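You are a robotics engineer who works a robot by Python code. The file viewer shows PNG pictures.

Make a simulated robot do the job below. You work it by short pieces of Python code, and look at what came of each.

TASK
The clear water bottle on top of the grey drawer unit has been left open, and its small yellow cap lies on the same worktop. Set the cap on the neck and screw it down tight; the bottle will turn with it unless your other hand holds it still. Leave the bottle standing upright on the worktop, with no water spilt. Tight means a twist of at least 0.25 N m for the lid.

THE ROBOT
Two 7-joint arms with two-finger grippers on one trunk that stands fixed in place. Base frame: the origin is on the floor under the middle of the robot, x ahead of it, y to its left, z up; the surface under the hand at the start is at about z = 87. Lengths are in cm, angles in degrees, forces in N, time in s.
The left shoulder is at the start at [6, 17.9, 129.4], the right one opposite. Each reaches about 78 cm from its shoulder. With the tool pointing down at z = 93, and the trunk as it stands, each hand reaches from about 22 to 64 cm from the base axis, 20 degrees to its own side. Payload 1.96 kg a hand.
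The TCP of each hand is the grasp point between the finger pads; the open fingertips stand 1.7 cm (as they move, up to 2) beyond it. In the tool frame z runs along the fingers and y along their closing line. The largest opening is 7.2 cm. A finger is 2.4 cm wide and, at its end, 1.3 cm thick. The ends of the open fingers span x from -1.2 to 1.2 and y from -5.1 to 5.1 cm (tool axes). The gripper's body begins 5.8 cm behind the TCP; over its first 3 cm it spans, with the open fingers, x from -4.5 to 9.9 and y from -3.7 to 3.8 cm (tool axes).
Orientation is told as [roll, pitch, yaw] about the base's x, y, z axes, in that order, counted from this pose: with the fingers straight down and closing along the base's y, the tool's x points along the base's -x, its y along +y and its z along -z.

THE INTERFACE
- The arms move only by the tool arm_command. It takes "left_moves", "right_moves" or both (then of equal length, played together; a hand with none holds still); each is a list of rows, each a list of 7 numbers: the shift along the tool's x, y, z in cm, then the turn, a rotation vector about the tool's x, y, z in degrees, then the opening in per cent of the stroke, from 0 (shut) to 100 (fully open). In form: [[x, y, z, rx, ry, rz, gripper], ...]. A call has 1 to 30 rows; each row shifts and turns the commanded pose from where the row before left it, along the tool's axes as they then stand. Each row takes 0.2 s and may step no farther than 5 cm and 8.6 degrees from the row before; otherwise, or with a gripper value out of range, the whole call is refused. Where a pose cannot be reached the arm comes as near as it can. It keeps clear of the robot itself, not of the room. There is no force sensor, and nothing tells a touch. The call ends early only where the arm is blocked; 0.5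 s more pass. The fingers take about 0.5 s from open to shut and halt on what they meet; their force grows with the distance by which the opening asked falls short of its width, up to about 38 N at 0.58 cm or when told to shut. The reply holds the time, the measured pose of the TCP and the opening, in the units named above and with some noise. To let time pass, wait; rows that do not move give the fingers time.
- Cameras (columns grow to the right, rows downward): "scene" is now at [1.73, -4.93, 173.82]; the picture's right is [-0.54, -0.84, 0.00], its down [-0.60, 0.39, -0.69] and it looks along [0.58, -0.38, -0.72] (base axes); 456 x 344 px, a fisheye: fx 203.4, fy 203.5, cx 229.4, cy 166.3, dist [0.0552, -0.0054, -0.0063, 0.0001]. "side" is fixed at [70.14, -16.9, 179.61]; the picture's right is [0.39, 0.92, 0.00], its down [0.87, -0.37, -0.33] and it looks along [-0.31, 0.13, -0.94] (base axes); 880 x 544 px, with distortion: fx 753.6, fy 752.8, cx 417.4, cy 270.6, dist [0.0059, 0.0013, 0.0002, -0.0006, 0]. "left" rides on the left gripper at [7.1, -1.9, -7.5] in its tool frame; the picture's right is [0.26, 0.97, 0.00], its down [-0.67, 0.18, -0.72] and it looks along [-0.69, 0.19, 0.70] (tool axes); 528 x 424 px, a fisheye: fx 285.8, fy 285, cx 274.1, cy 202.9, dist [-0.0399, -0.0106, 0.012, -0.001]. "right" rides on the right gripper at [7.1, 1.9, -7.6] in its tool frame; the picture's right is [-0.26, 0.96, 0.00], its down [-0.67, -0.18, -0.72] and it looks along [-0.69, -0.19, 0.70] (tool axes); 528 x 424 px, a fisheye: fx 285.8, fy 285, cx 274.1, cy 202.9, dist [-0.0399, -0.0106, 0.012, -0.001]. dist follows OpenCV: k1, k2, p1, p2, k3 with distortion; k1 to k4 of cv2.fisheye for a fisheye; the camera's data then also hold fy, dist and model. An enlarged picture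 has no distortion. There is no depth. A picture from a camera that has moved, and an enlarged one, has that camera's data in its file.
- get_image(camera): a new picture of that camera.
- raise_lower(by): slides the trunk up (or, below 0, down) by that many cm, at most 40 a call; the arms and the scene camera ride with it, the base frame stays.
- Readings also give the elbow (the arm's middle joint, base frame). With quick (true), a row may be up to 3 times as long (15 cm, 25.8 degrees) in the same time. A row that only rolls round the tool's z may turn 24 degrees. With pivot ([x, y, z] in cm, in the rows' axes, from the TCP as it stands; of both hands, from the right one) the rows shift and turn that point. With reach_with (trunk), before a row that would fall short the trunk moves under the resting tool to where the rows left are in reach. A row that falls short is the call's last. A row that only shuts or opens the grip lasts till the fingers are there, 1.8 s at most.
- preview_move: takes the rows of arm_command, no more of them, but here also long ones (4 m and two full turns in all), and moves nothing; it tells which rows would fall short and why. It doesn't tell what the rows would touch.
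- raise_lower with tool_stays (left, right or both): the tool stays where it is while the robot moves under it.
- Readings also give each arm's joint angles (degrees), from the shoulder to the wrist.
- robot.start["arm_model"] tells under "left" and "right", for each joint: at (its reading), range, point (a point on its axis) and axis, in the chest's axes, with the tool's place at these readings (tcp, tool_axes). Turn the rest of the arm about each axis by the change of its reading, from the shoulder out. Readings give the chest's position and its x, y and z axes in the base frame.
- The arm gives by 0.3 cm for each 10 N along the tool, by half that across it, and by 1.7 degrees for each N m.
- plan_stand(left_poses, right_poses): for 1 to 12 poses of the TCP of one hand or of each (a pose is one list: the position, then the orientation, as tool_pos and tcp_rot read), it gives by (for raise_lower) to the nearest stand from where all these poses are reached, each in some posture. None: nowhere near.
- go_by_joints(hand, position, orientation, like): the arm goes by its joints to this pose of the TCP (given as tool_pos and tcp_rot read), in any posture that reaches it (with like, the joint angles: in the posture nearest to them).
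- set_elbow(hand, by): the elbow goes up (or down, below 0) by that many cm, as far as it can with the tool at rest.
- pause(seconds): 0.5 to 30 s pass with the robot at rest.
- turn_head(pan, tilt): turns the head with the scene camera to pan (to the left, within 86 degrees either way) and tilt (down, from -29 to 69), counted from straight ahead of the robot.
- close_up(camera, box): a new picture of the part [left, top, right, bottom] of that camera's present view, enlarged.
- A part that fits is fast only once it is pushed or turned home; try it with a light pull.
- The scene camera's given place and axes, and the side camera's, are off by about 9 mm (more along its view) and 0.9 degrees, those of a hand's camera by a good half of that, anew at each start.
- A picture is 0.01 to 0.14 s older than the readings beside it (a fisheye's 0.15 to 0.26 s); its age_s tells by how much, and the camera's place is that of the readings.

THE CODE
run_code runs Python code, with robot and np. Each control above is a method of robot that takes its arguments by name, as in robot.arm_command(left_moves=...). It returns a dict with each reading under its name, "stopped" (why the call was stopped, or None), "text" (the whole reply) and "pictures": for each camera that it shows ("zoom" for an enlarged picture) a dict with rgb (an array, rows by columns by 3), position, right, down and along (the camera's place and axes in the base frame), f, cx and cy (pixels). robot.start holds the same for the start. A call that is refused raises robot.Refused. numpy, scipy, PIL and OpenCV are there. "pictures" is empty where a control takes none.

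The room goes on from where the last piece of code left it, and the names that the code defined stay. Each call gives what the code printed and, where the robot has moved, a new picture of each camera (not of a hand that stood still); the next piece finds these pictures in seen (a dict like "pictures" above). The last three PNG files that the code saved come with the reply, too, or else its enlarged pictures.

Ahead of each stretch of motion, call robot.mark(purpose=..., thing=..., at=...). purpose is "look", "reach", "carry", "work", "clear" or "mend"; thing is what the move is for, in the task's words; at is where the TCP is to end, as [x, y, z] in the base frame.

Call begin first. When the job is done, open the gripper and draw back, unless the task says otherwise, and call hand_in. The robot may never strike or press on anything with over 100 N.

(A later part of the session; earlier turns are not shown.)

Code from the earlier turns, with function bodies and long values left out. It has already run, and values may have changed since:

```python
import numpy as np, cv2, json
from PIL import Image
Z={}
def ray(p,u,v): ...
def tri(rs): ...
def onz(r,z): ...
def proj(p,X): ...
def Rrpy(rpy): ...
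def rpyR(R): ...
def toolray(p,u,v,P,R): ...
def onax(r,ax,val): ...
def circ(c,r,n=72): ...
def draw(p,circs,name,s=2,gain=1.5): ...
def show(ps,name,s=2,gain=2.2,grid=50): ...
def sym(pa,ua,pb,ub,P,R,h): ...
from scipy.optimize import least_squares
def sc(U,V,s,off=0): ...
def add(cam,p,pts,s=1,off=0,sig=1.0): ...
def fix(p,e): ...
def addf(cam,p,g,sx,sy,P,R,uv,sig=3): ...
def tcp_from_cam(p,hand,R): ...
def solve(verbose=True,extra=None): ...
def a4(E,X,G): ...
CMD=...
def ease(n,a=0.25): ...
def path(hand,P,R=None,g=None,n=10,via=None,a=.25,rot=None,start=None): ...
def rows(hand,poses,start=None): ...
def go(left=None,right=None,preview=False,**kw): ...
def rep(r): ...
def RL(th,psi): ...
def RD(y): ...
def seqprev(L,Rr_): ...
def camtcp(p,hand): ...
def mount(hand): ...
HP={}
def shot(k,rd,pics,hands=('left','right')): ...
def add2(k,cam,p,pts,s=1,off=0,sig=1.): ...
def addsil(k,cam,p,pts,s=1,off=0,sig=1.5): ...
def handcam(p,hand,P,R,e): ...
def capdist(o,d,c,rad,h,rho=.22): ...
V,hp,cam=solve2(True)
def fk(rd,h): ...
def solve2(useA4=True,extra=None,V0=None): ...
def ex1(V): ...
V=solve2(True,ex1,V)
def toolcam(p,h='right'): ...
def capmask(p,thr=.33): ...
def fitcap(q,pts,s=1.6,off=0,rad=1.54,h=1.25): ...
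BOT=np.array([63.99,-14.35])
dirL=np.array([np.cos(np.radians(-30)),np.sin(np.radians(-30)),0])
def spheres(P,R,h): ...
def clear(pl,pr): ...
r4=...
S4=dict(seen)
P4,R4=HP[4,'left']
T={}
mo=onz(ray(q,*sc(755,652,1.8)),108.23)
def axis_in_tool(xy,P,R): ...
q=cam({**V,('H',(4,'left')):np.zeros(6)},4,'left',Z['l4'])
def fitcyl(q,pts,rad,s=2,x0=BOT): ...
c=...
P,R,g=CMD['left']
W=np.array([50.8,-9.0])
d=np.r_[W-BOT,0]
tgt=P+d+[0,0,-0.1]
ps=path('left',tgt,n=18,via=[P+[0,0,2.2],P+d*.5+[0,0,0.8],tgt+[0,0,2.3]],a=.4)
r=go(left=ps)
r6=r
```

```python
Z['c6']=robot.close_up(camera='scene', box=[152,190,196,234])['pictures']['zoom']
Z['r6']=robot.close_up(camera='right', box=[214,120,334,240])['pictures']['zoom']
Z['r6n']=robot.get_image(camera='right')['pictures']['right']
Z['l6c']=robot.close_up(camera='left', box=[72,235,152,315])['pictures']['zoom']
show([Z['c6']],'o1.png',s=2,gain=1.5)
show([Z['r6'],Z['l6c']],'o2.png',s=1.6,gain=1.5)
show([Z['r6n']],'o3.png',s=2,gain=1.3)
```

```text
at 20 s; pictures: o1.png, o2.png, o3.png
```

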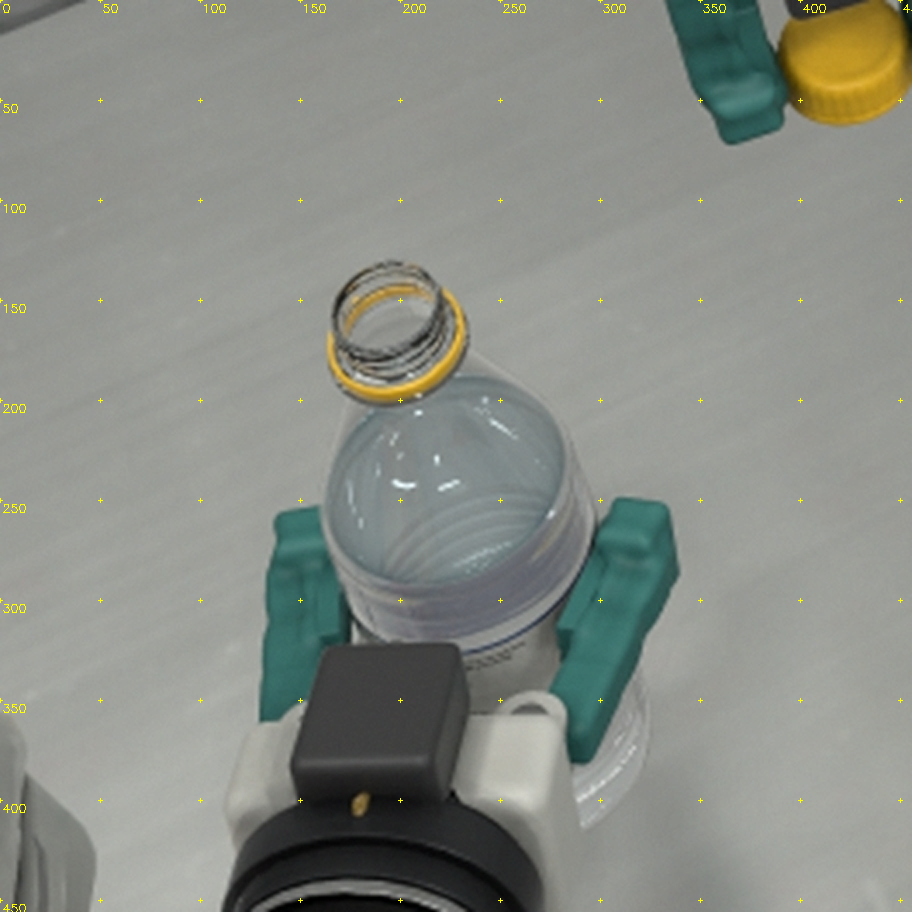

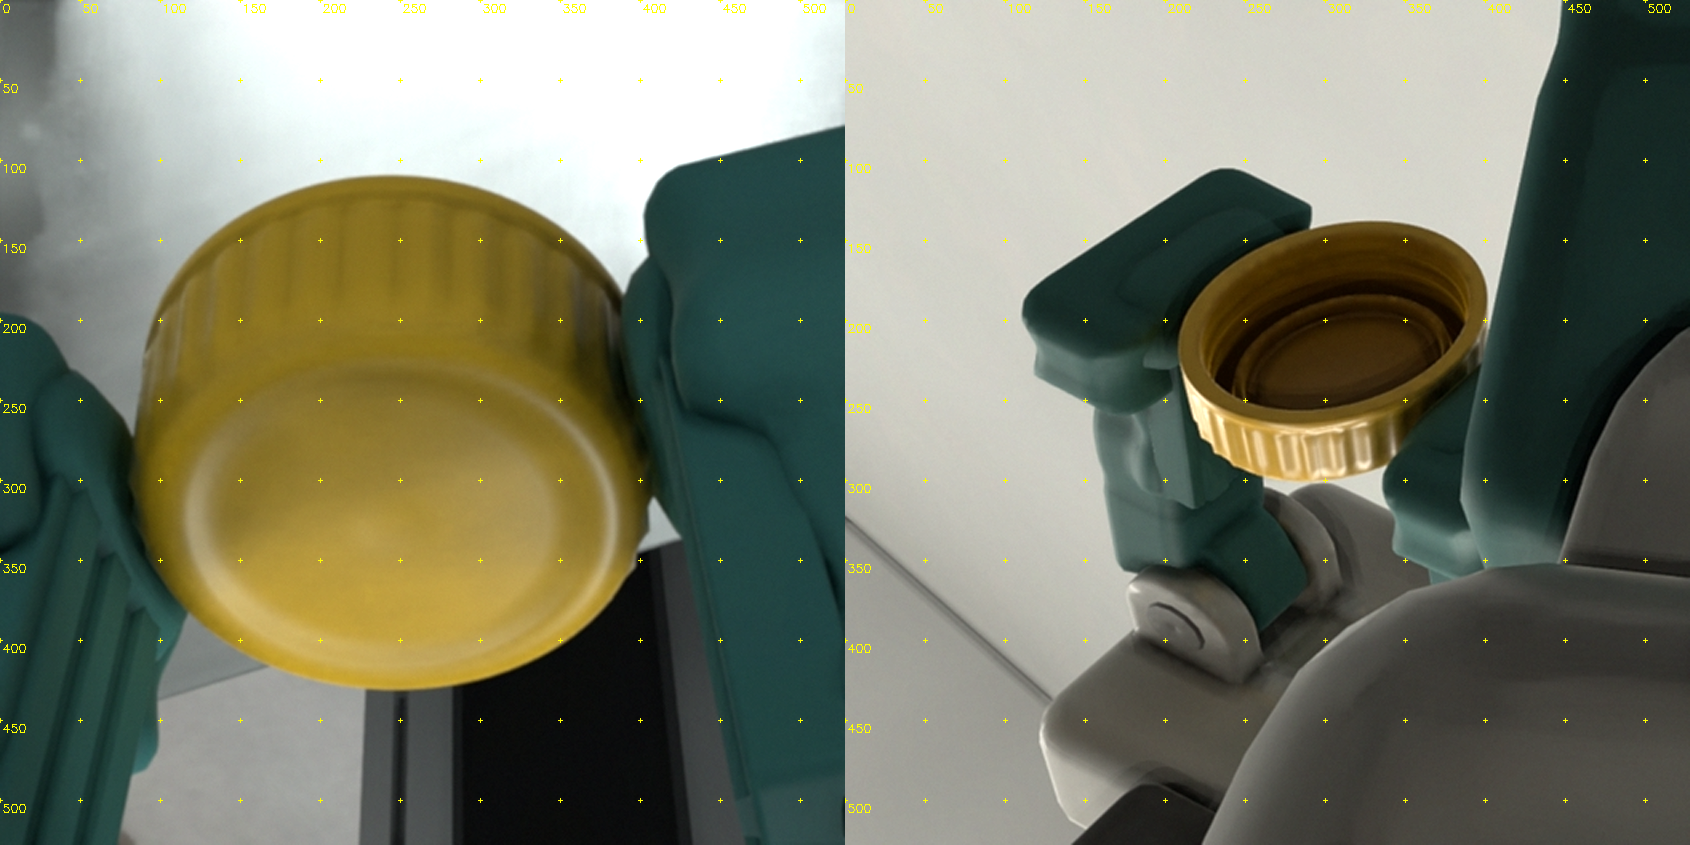

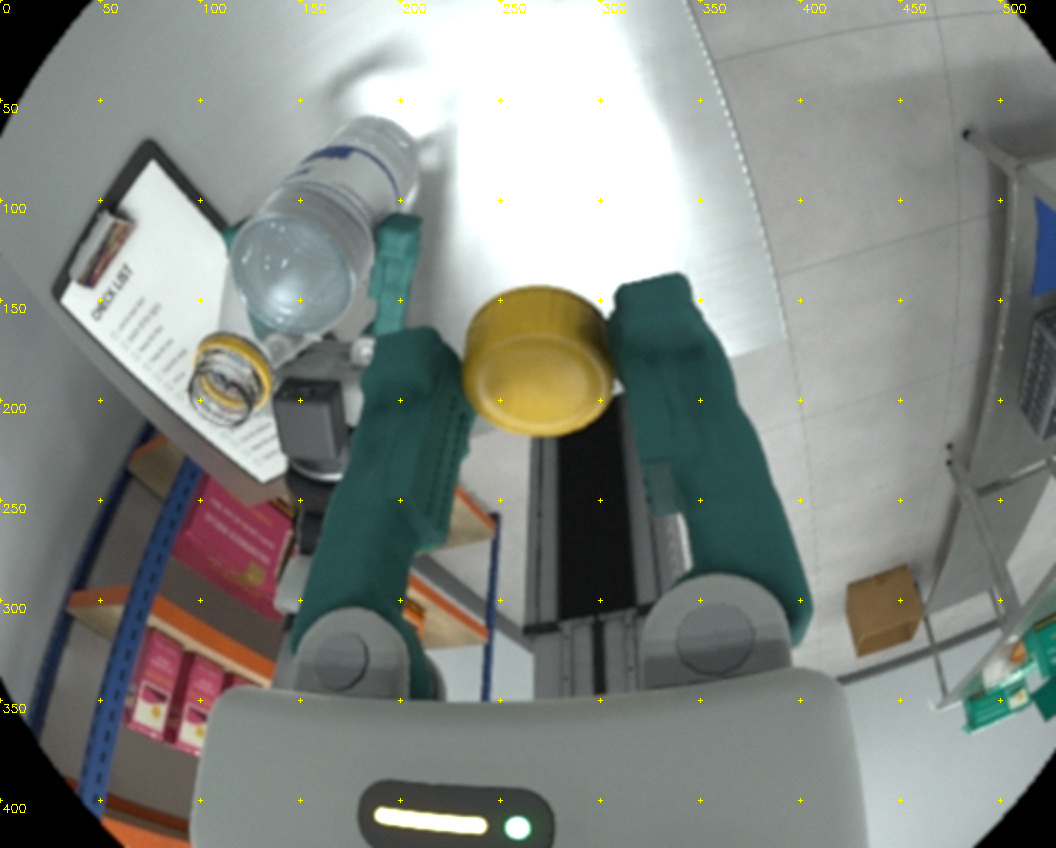

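```python
Z['r6m']=robot.close_up(camera='right', box=[85,158,145,218])['pictures']['zoom']
shot(6,r6,{'left':Z['l6c'],'right':Z['r6']})
for k in (4,6):
    for h in('left','right'): V['H',(k,h)]=np.zeros(6)
P6,R6=HP[6,'right'];print(P6,rpyR(R6),CMD['right'][0])
qs=fix(Z['s6'],V['E','side']);qc=fix(Z['c6'],V['E','scene'])
M6,e=tri([ray(qs,*sc(861,175,1.8)),ray(qc,*sc(387,311,2))]);print('mouth',M6,e, onz(ray(qs,*sc(861,175,1.8)),108.2))
q=toolcam(Z['r6'])
c,f=fitcap(q,[(390,175),(250,213),(530,211),(175,280),(605,273),(395,690),(240,650),(550,650),(137,420),(648,505)]);print('cap top in tool',c,f)
# cap's lower rim from the left camera
ql=cam(V,6,'left',Z['l6c'])
rim=[(1370,221),(1300,234),(1230,272),(1190,315),(1179,355),(1205,402),(1285,424),(1380,405),(1450,363),(1487,295),(1455,240)]
rs=[toolray(ql,*sc(*uv,1.6,845),P6,R6) for uv in rim]
def circres(rs,c,n,rad):
    n=np.array(n)/np.linalg.norm(n);return [np.linalg.norm(o+d*((c-o)@n)/(d@n)-c)-rad for o,d in rs]
z=least_squares(lambda x:circres(rs,x[:3],[x[3],x[4],1],1.54),[0,0,2,0,0]);print(z.x[:3],np.degrees(z.x[3:]),z.fun.round(2))
qr=cam(V,6,'right',Z['r6m'])
draw(qr,[(M6,1.32,(255,0,0)),(M6-[0,0,1.3],1.6,(0,255,0))],'o1.png',s=1.6,gain=1.3)
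```

```text
[ 50.24596375 -20.48388394 112.60414735] [-3.38503291e-03  2.79141472e-01  1.69762807e+02] [ 50.5 -20.5 112.5]
mouth [ 50.9876342   -9.04935932 108.3720595 ] [0.03, 0.03] [ 50.93776614  -9.05877261 108.2       ]
cap top in tool [0.06612445 0.02182409 0.65590161] [ 0.023 -0.004  0.006 -0.009  0.001  0.017 -0.005  0.005 -0.013 -0.033]
[-0.43895976 -0.03305536  2.49848305] [-2.1531054   2.50289788] [ 0.    0.01 -0.01  0.    0.    0.   -0.   -0.01  0.01  0.   -0.01]
at 20 s; pictures: o1.png
```

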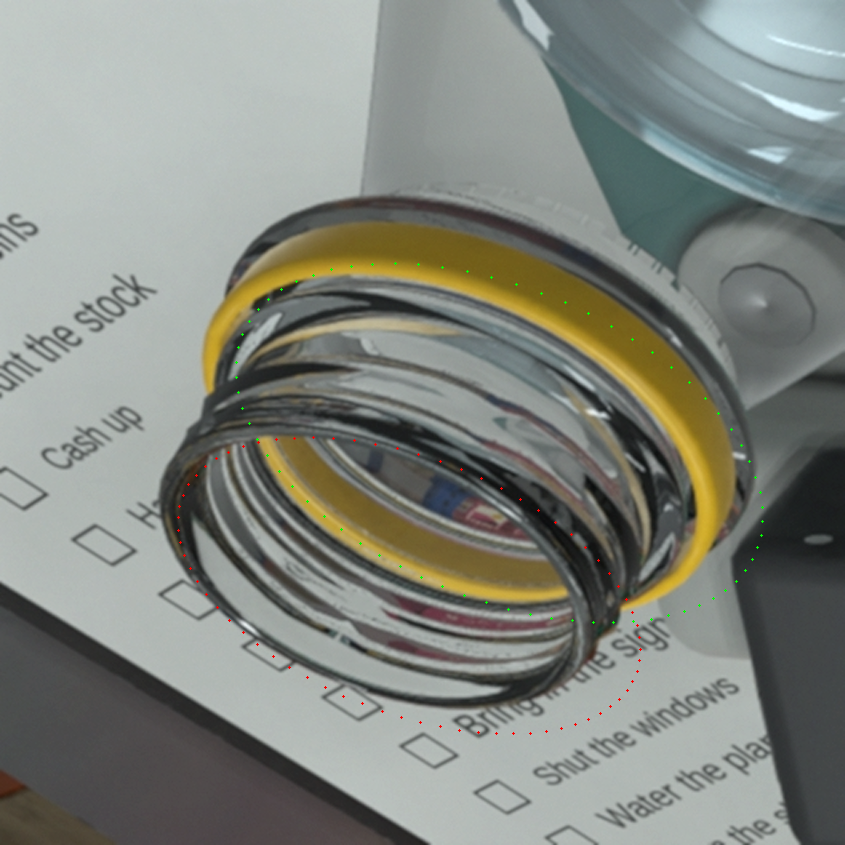

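```python
tgt=np.array([51.25,-8.93,111.5])
ps=path('right',tgt,n=10,via=[[51.2,-10,112.6]],a=.4)
pv=go(right=ps,preview=True)
robot.mark(purpose='carry',thing='yellow cap',at=[51.0,-9.0,109.6])
r=go(right=ps);r7=r;print(r['text'])
Z['r7']=robot.close_up(camera='right', box=[204,80,344,220])['pictures']['zoom']
Z['c7']=robot.close_up(camera='scene', box=[152,186,186,220])['pictures']['zoom']
Z['l7']=robot.close_up(camera='left', box=[190,260,280,350])['pictures']['zoom']
show([Z['r7']],'o1.png',s=2,gain=1.4)
show([Z['c7']],'o2.png',s=2,gain=1.5)
show([Z['l7']],'o3.png',s=1.6,gain=1.5)
```

```text
right_moves 10 max step 1.96 0.0
every row is in reach
t 23.1 stopped None chest [0.18, -0.08, 129.46]
left [50.32 -8.74 97.15] [-0.2, -77.1, -29.9] w 6.19 | err [-0.03  0.08  0.35] [-0.09 -0.06 -0.09] | j [-24.4, 76.8, 6.9, 98.8, -2.4, -72.4, -6.7]
right [ 51.09  -8.83 111.71] [0.1, 0.3, 169.9] w 3.11 | err [-0.16  0.1   0.21] [-0.14 -0.23 -0.05] | j [15.1, 44.5, 35.9, 91.8, -30.9, 53.5, -138.2]
t: 23.1
left_tool_pos: [50.32, -8.74, 97.15]
left_tcp_rot: [-0.2, -77.1, -29.9]
left_grip_width: 6.19
left_joint angles: [-24.4, 76.8, 6.9, 98.8, -2.4, -72.4, -6.7]
left_elbow: [30.43, 6.41, 131.92]
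right_tool_pos: [51.09, -8.83, 111.71]
right_tcp_rot: [0.1, 0.3, 169.9]
right_grip_width: 3.11
right_joint angles: [15.1, 44.5, 35.9, 91.8, -30.9, 53.5, -138.2]
right_elbow: [26.87, -21.39, 146.84]
right joints allow a turn about the tool's z of: [350.0, -30.0]
trunk travel left (down, up): [-83.9, 15.1]
chest position: [0.18, -0.08, 129.46]
chest axes: [[1.0, 0.0, -0.0023], [0.0, 1.0, 0.0004], [0.0023, -0.0004, 1.0]]
head pan, tilt: [-32.7, 45.9]
at 23 s; pictures: scene, right, side, o1.png, o2.png, o3.png
```

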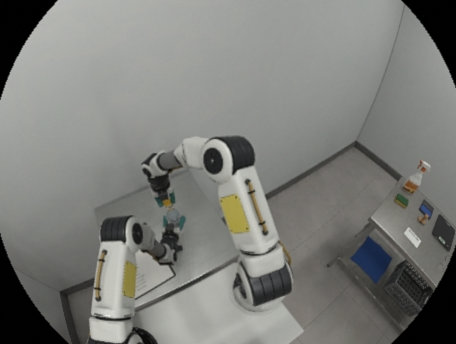

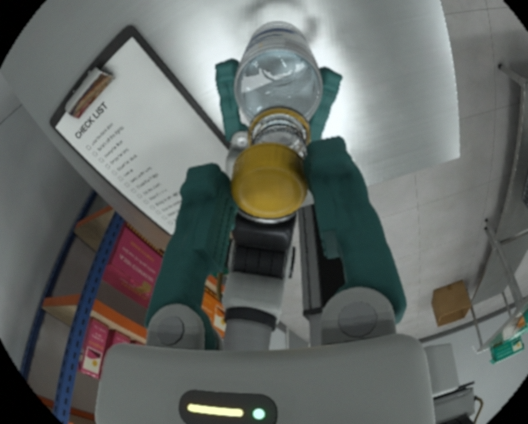

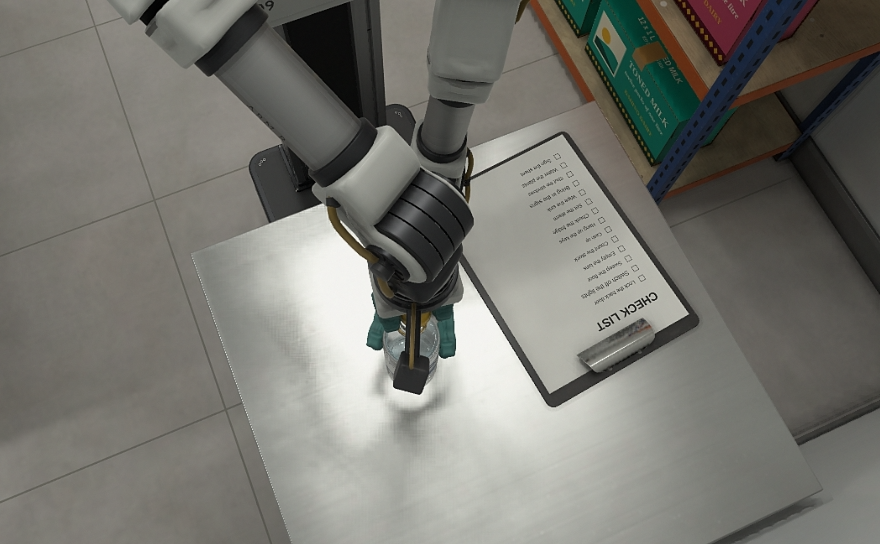

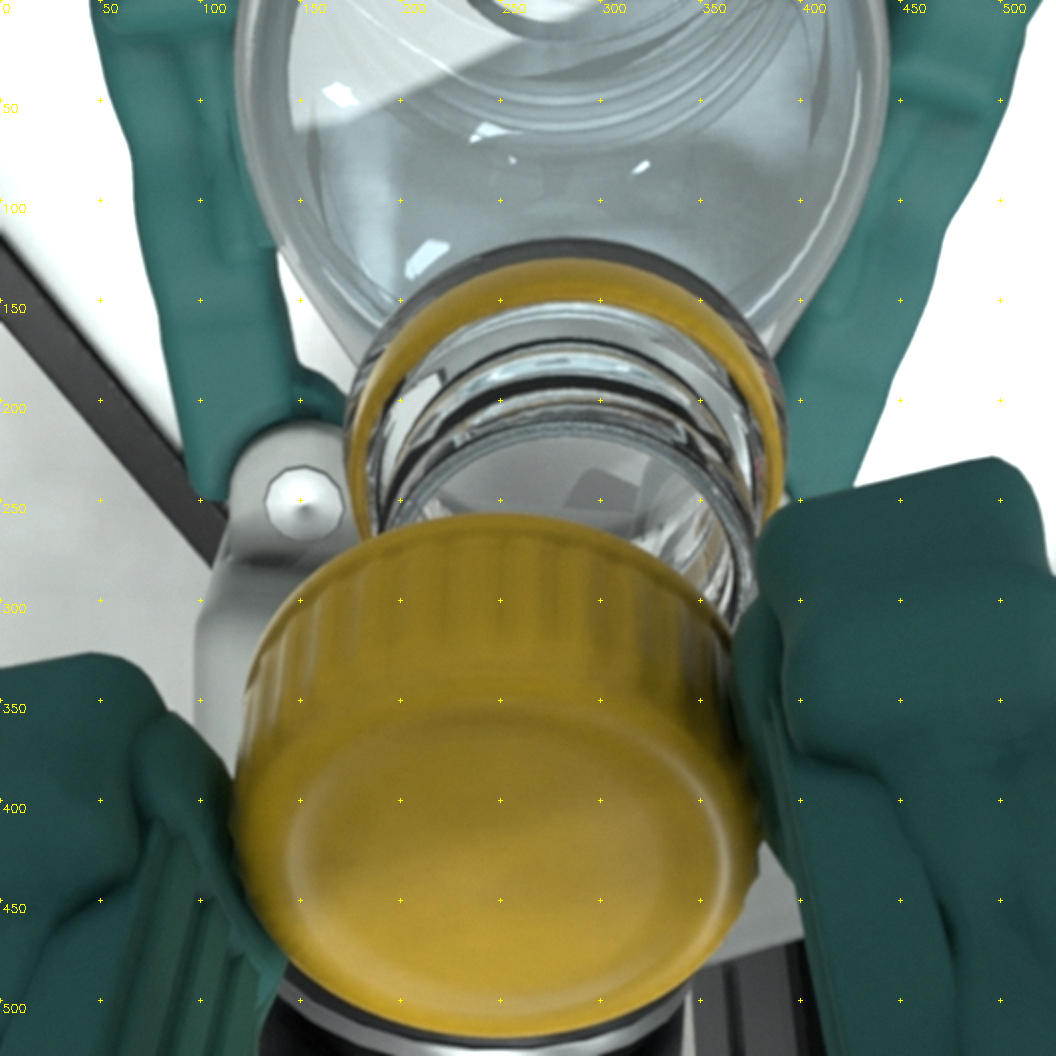

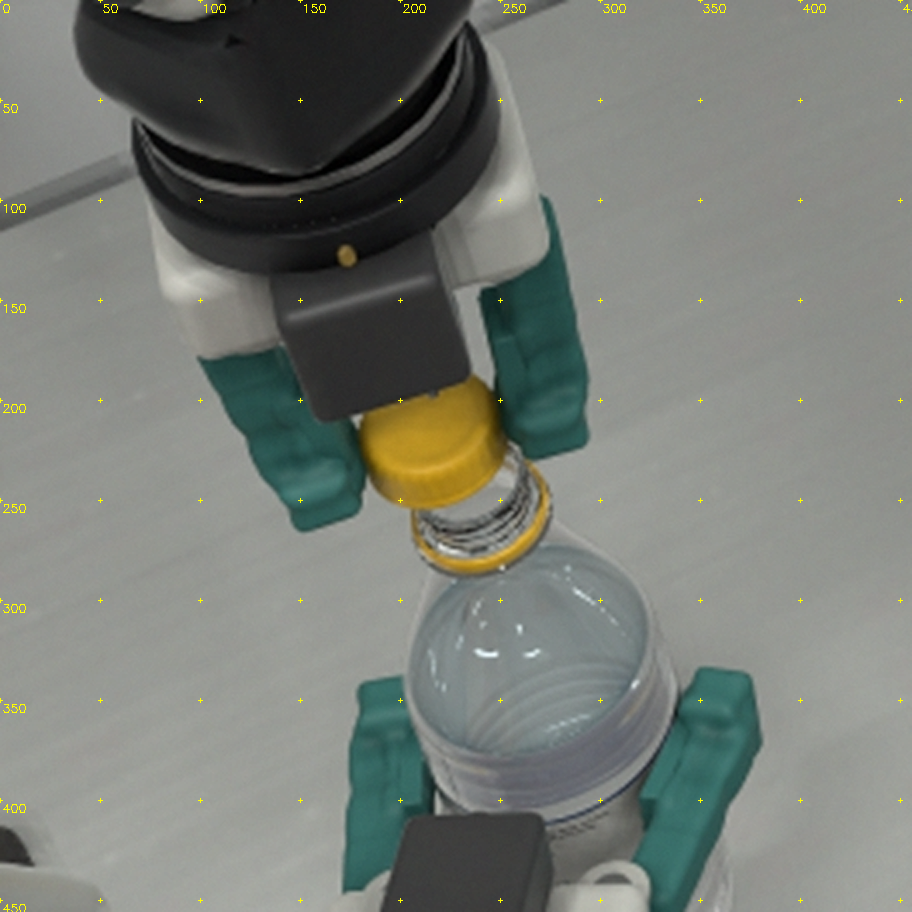

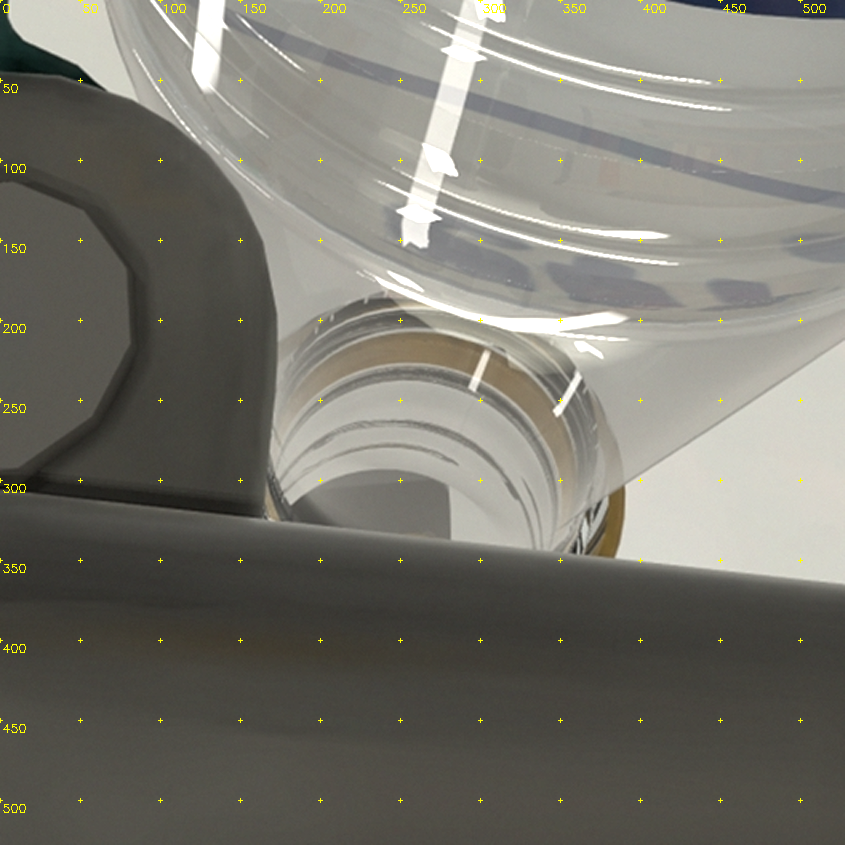

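```python
shot(7,r7,{'left':Z['l7'],'right':Z['r7']})
for h in('left','right'): V['H',(7,h)]=np.zeros(6)
P7,R7=HP[7,'right'];print(P7,rpyR(R7))
qr=cam(V,7,'right',Z['r7']);qc=fix(Z['c7'],V['E','scene'])
def rays(q,pts,s=2,off=0): return [ray(q,*sc(*uv,s,off)) for uv in pts]
up=[0,0,1]
# flange radius from the side camera
q=fix(Z['s4'],V['E','side']);a=onz(ray(q,*sc(649,660,1.8)),106.6);b=onz(ray(q,*sc(861,660,1.8)),106.6);print('flange r',np.linalg.norm(a-b)/2)
fl_r=rays(qr,[(572,238),(480,256),(400,318),(357,385),(344,440),(660,257),(740,317),(780,390),(788,445)])
mo_r=rays(qr,[(565,435),(480,455),(420,505),(660,462),(720,520),(738,580)])
cp_r=rays(qr,[(497,514),(400,530),(310,577),(255,660),(600,533),(690,585),(730,630)])
fl_c=rays(qc,[(470,576),(430,562),(412,525),(520,560),(552,508),(540,470)])
cp_c=rays(qc,[(420,507),(385,497),(368,472),(470,493),(503,455)])
def fit_z(rs,z,rad=None,x0=(51,-9)):
    s=least_squares(lambda x:circres(rs,np.r_[x[:2],z],up,rad or x[2]),np.r_[x0,1.5][:2 if rad else 3]);return s.x.round(3),np.round(s.fun,3)
capz=P7[2]-2.0
for nm,rs,zs in(('cap r',cp_r,[capz]),('cap c',cp_c,[capz]),('fl r',fl_r,[106.4,106.7,107]),('fl c',fl_c,[106.4,106.7,107]),('mouth r',mo_r,[108.1,108.4])):
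    for z in zs: print(nm,round(z,2),*fit_z(rs,z))
for rad in (1.54,):
  for nm,rs,zs,rr in(('cap r',cp_r,[capz],1.54),('cap c',cp_c,[capz],1.54),('fl r',fl_r,[106.4,106.7,107],1.66),('fl c',fl_c,[106.4,106.7,107],1.66)):
    for z in zs: print(nm,round(z,2),*fit_z(rs,z,rr))
im=Z['c7']['rgb'][170:310,160:300];Image.fromarray(np.clip(cv2.resize(im,None,fx=7,fy=7,interpolation=cv2.INTER_CUBIC)*1.5,0,255).astype(np.uint8)).save('o1.png')
```

```text
[ 51.07986604  -8.77764156 111.6912644 ] [3.78671058e-02 3.04967996e-01 1.69756577e+02]
flange r 1.6300315504976863
cap r 109.69 [51.072 -8.782  1.564] [ 0.005 -0.004  0.009 -0.005 -0.006 -0.005  0.006]
cap c 109.69 [51.009 -8.6    1.534] [-0.002  0.008 -0.005 -0.004  0.002]
fl r 106.4 [50.859 -9.165  1.618] [ 0.022  0.011 -0.036 -0.012  0.024  0.009 -0.016 -0.011  0.009]
fl r 106.7 [51.027 -9.238  1.58 ] [ 0.021  0.011 -0.035 -0.012  0.024  0.009 -0.016 -0.011  0.009]
fl r 107 [51.195 -9.31   1.542] [ 0.021  0.011 -0.035 -0.011  0.023  0.009 -0.015 -0.011  0.009]
fl c 106.4 [51.198 -9.089  1.624] [ 0.025 -0.024 -0.     0.016 -0.046  0.03 ]
fl c 106.7 [50.978 -9.071  1.617] [ 0.024 -0.024 -0.     0.016 -0.046  0.03 ]
fl c 107 [50.759 -9.052  1.609] [ 0.024 -0.024 -0.     0.016 -0.046  0.03 ]
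mouth r 108.1 [50.846 -9.128  1.164] [ 0.013  0.005 -0.008 -0.011 -0.008  0.009]
mouth r 108.4 [51.04  -9.213  1.132] [ 0.013  0.005 -0.008 -0.011 -0.008  0.009]
cap r 109.69 [51.1   -8.794] [-0.001 -0.008  0.01   0.007 -0.009 -0.001  0.017]
cap c 109.69 [51.016 -8.603] [-0.     0.007 -0.008 -0.003 -0.002]
fl r 106.4 [50.809 -9.142] [ 0.035  0.02  -0.042 -0.035 -0.014  0.018 -0.021 -0.035 -0.03 ]
fl r 106.7 [50.931 -9.193] [ 0.047  0.029 -0.044 -0.054 -0.049  0.027 -0.023 -0.054 -0.063]
fl r 107 [51.052 -9.243] [ 0.06   0.039 -0.045 -0.072 -0.081  0.038 -0.024 -0.072 -0.095]
fl c 106.4 [51.231 -9.091] [ 0.017 -0.046 -0.047  0.011 -0.07  -0.018]
fl c 106.7 [51.018 -9.073] [ 0.016 -0.051 -0.056  0.011 -0.074 -0.027]
fl c 107 [50.805 -9.055] [ 0.015 -0.055 -0.065  0.01  -0.079 -0.036]
at 23 s; pictures: o1.png
```

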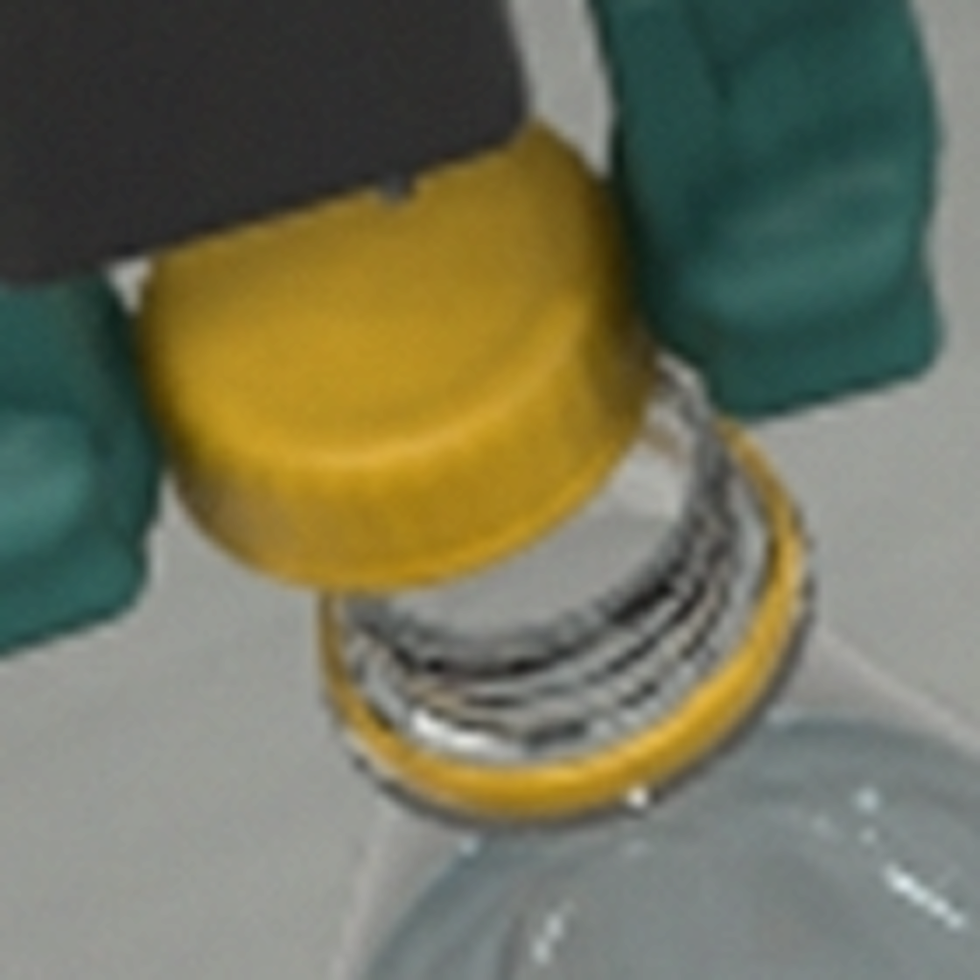

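```python
P,R,g=CMD['right'];tgt=P+[-0.04,-0.46,-1.05]
r=go(right=path('right',tgt,n=4,via=[P+[-0.04,-0.46,-0.2]],a=.4));r8=r
Z['r8']=robot.close_up(camera='right', box=[204,80,344,220])['pictures']['zoom']
Z['c8']=robot.close_up(camera='scene', box=[152,186,186,220])['pictures']['zoom']
show([Z['r8']],'o1.png',s=2,gain=1.4)
def big(p,name,y0=170,x0=160,n=140,s=7):
    im=p['rgb'][y0:y0+n,x0:x0+n];Image.fromarray(np.clip(cv2.resize(im,None,fx=s,fy=s,interpolation=cv2.INTER_CUBIC)*1.5,0,255).astype(np.uint8)).save(name)
big(Z['c8'],'o2.png')
```

```text
t 24.2 stopped None chest [0.18, -0.09, 129.46]
left [50.31 -8.74 97.15] [-0.1, -77.1, -29.9] w 6.19 | err [-0.04  0.08  0.35] [-0.07 -0.08  0.  ] | j [-24.4, 76.8, 6.9, 98.8, -2.4, -72.4, -6.7]
right [ 51.17  -9.35 110.65] [0.1, 0.3, 169.9] w 3.11 | err [-0.04  0.04  0.2 ] [-0.14 -0.23 -0.05] | j [15.5, 45.4, 35.3, 92.3, -31.5, 52.2, -138.5]
at 24 s; pictures: scene, right, side, o1.png, o2.png
```

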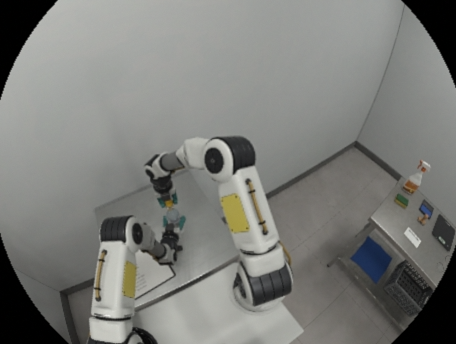

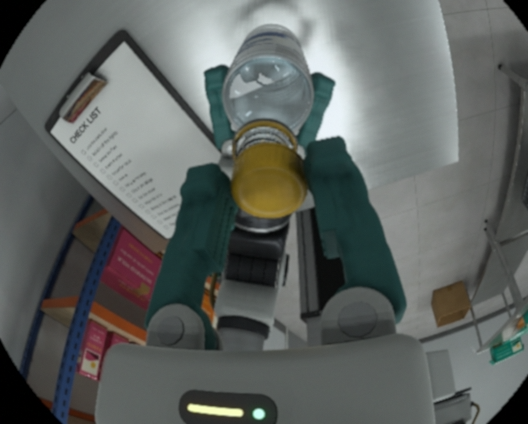

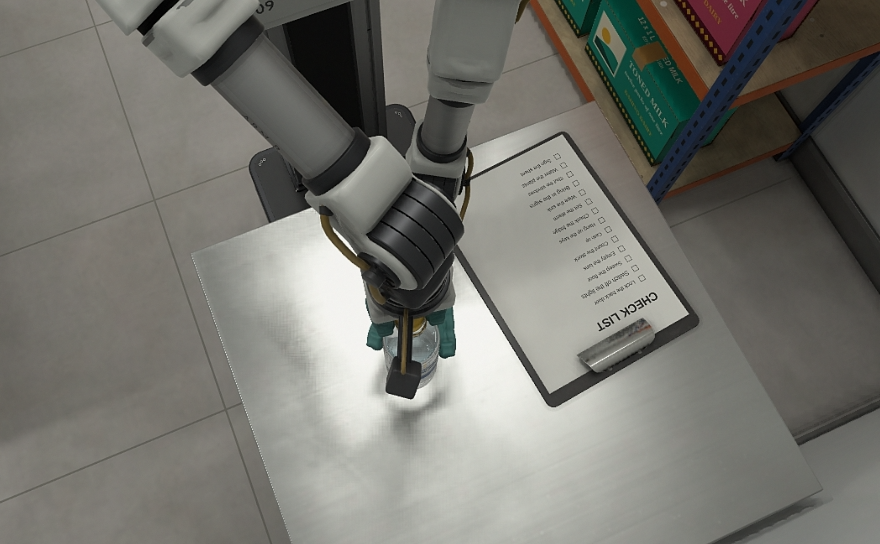

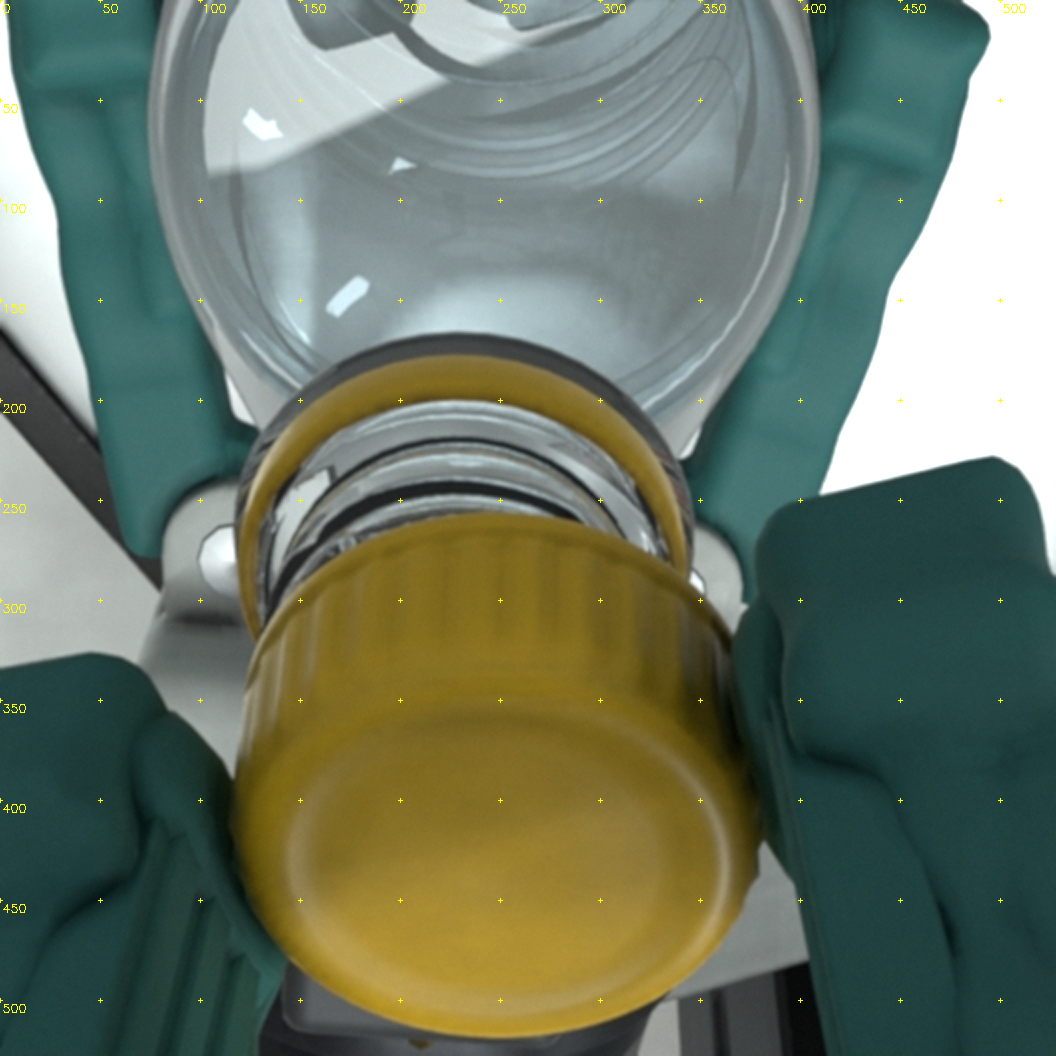

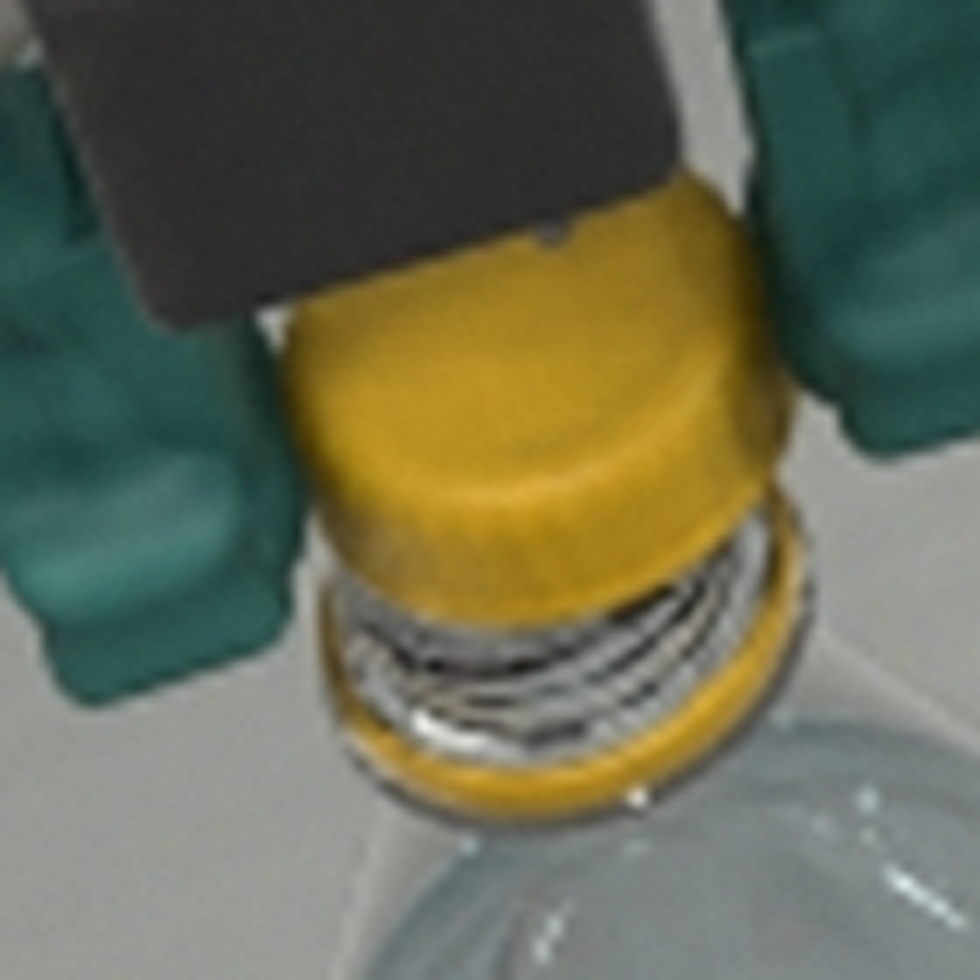

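```python
shot(8,r8,{'right':Z['r8']},hands=('right',));V['H',(8,'right')]=np.zeros(6)
P8,R8=HP[8,'right'];print(P8,rpyR(R8))
qr=cam(V,8,'right',Z['r8']);qc=fix(Z['c8'],V['E','scene'])
def raysbig(q,pts,y0=170,x0=160,s=7): return [ray(q,*(np.array(sc(*uv,s))+[x0,y0])) for uv in pts]
fl_r=rays(qr,[(460,332),(370,349),(290,405),(248,472),(234,540),(550,349),(630,402),(680,475),(694,540)])
cp_r=rays(qr,[(497,514),(400,530),(310,577),(255,660),(600,533),(690,585),(730,630)])
fl_c=raysbig(qc,[(520,830),(420,815),(345,750),(318,650),(620,815),(720,765),(795,675),(815,590)])
cp_c=raysbig(qc,[(500,627),(410,612),(345,565),(600,610),(700,562),(770,490),(792,420)])
capz=P8[2]-2.0
a=fit_z(cp_r,capz)[0];b=fit_z(cp_c,capz,1.55)[0];print(a,b)
for z in (106.5,106.7,106.9):
    fa=fit_z(fl_r,z)[0];fb=fit_z(fl_c,z)[0];print(z,fa,fb,'offset right cam',fa[:2]-a[:2],'scene',fb[:2]-b[:2])
```

```text
[ 51.11745617  -9.27914891 110.68981232] [2.90434985e-02 2.78574918e-01 1.69741614e+02]
[51.109 -9.284  1.564] [50.963 -9.355]
106.5 [51.125 -8.978  1.595] [51.077 -9.042  1.624] offset right cam [0.016 0.306] scene [0.114 0.313]
106.7 [51.244 -9.043  1.567] [50.93  -9.03   1.619] offset right cam [0.135 0.241] scene [-0.033  0.325]
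106.9 [51.363 -9.108  1.54 ] [50.784 -9.017  1.614] offset right cam [0.254 0.176] scene [-0.179  0.338]
at 24 s; pictures: none, as the robot has not moved
```

```python
P,R,g=CMD['right'];tgt=P+[0.05,0.24,-0.3]
r=go(right=path('right',tgt,n=5,via=[P+[0.05,0.24,-0.05]],a=.5));r9=r
Z['r9']=robot.close_up(camera='right', box=[204,80,344,220])['pictures']['zoom']
Z['c9']=robot.close_up(camera='scene', box=[152,186,186,220])['pictures']['zoom']
show([Z['r9']],'o1.png',s=2,gain=1.4)
big(Z['c9'],'o2.png')
```

```text
t 25.5 stopped None chest [0.18, -0.09, 129.46]
left [50.32 -8.74 97.15] [-0.2, -77.1, -29.9] w 6.19 | err [-0.03  0.08  0.35] [-0.09 -0.06 -0.09] | j [-24.4, 76.8, 6.9, 98.9, -2.4, -72.4, -6.7]
right [ 51.2   -9.19 110.43] [0.1, 0.3, 169.9] w 3.11 | err [-0.06 -0.04  0.28] [-0.14 -0.23 -0.05] | j [14.9, 45.9, 35.1, 91.9, -31.8, 52.0, -138.1]
at 26 s; pictures: scene, right, side, o1.png, o2.png
```

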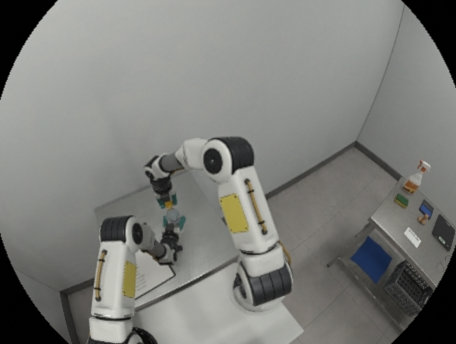

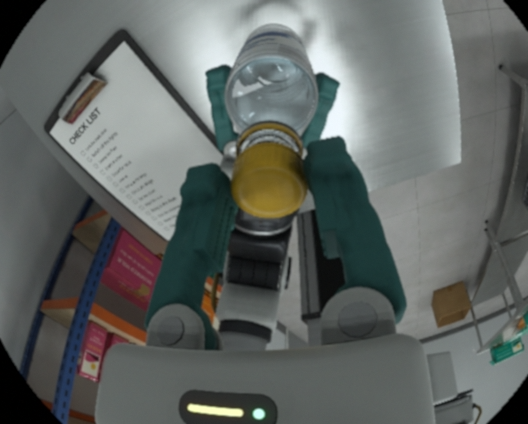

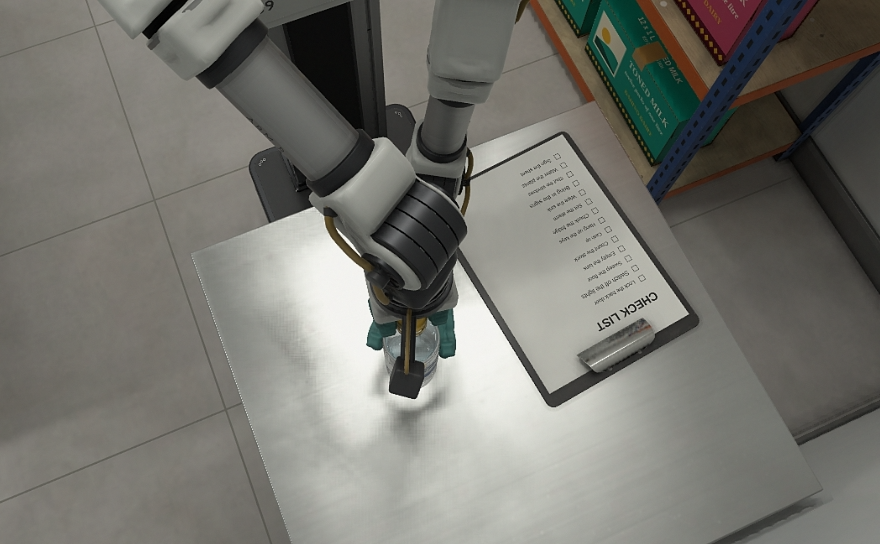

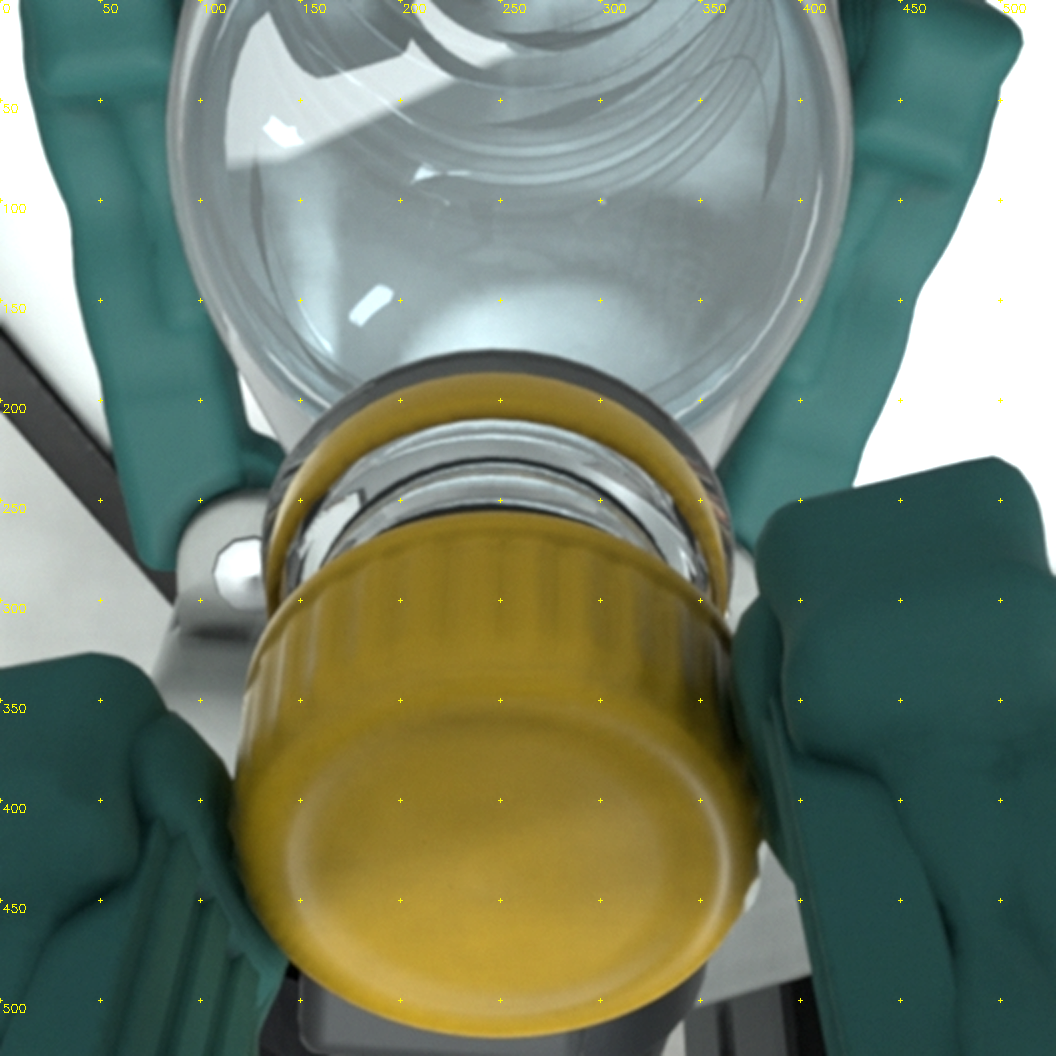

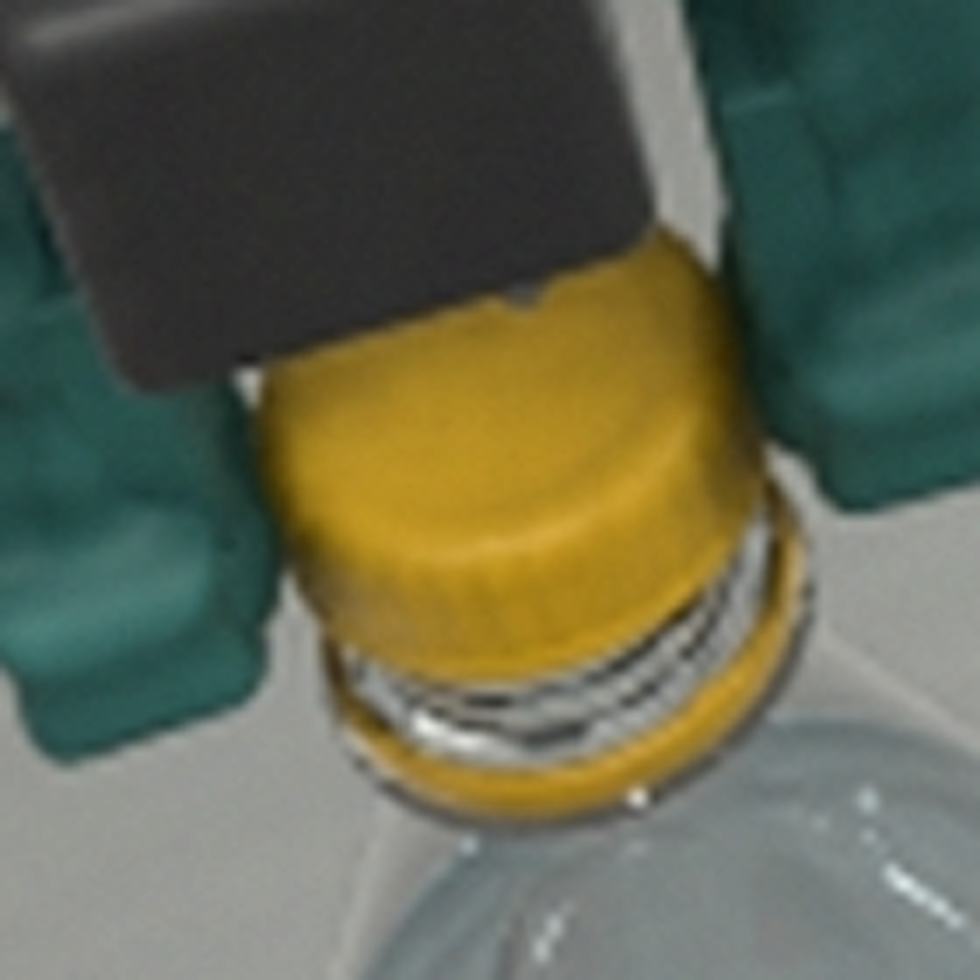

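```python
def offs(k,rd,pr_,pc_,flr,flc,cpc,cpr=[(497,514),(400,530),(310,577),(255,660),(600,533),(690,585),(730,630)]):
    shot(k,rd,{'right':pr_},hands=('right',));V['H',(k,'right')]=np.zeros(6);P,R=HP[k,'right']
    qr=cam(V,k,'right',pr_);qc=fix(pc_,V['E','scene']);capz=P[2]-2.0
    a=fit_z(rays(qr,cpr),capz)[0];b=fit_z(raysbig(qc,cpc),capz,1.55)[0];print(P,a,b)
    for dz in (1.3,1.5,1.7,1.9):
        fa=fit_z(rays(qr,flr),capz-dz)[0];fb=fit_z(raysbig(qc,flc),capz-dz)[0];print(dz,'offset right cam',(fa[:2]-a[:2]).round(2),fa[2],'scene',(fb[:2]-b[:2]).round(2))
FLC=[(520,830),(420,815),(345,750),(318,650),(620,815),(720,765),(795,675),(815,590)]
offs(9,r9,Z['r9'],Z['c9'],[(495,349),(400,368),(320,424),(275,495),(262,560),(590,367),(670,420),(720,490),(734,560)],FLC,[(472,684),(385,668),(318,620),(572,667),(672,619),(742,547),(765,477)])
```

```text
[ 51.18467722  -9.19062458 110.4637037 ] [51.176 -9.195  1.564] [50.809 -9.081]
1.3 offset right cam [ 0.3  -0.11] 1.526 scene [-0.22  0.07]
1.5 offset right cam [ 0.18 -0.05] 1.555 scene [-0.07  0.06]
1.7 offset right cam [0.06 0.01] 1.583 scene [0.07 0.05]
1.9 offset right cam [-0.07  0.08] 1.612 scene [0.22 0.04]
at 26 s; pictures: none, as the robot has not moved
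```

```python
P,R,g=CMD['right'];tgt=P+[0.04,0.02,-0.7]
r=go(right=path('right',tgt,n=5,a=.4));r10=r
Z['r10']=robot.close_up(camera='right', box=[204,80,344,220])['pictures']['zoom']
Z['c10']=robot.close_up(camera='scene', box=[152,186,186,220])['pictures']['zoom']
show([Z['r10']],'o1.png',s=2,gain=1.4)
big(Z['c10'],'o2.png')
```

```text
t 26.6 stopped None chest [0.13, -0.08, 129.47]
left [50.32 -8.74 97.14] [-0.4, -77.0, -29.5] w 6.19 | err [-0.03  0.08  0.34] [-0.08  0.04  0.11] | j [-24.4, 76.9, 6.9, 98.7, -2.5, -72.3, -6.6]
right [ 50.97  -9.03 109.69] [0.1, 0.3, 169.9] w 3.11 | err [-0.33  0.1   0.24] [-0.14 -0.23 -0.05] | j [14.6, 46.7, 34.6, 92.0, -32.3, 51.2, -137.8]
at 27 s; pictures: scene, right, side, o1.png, o2.png
```

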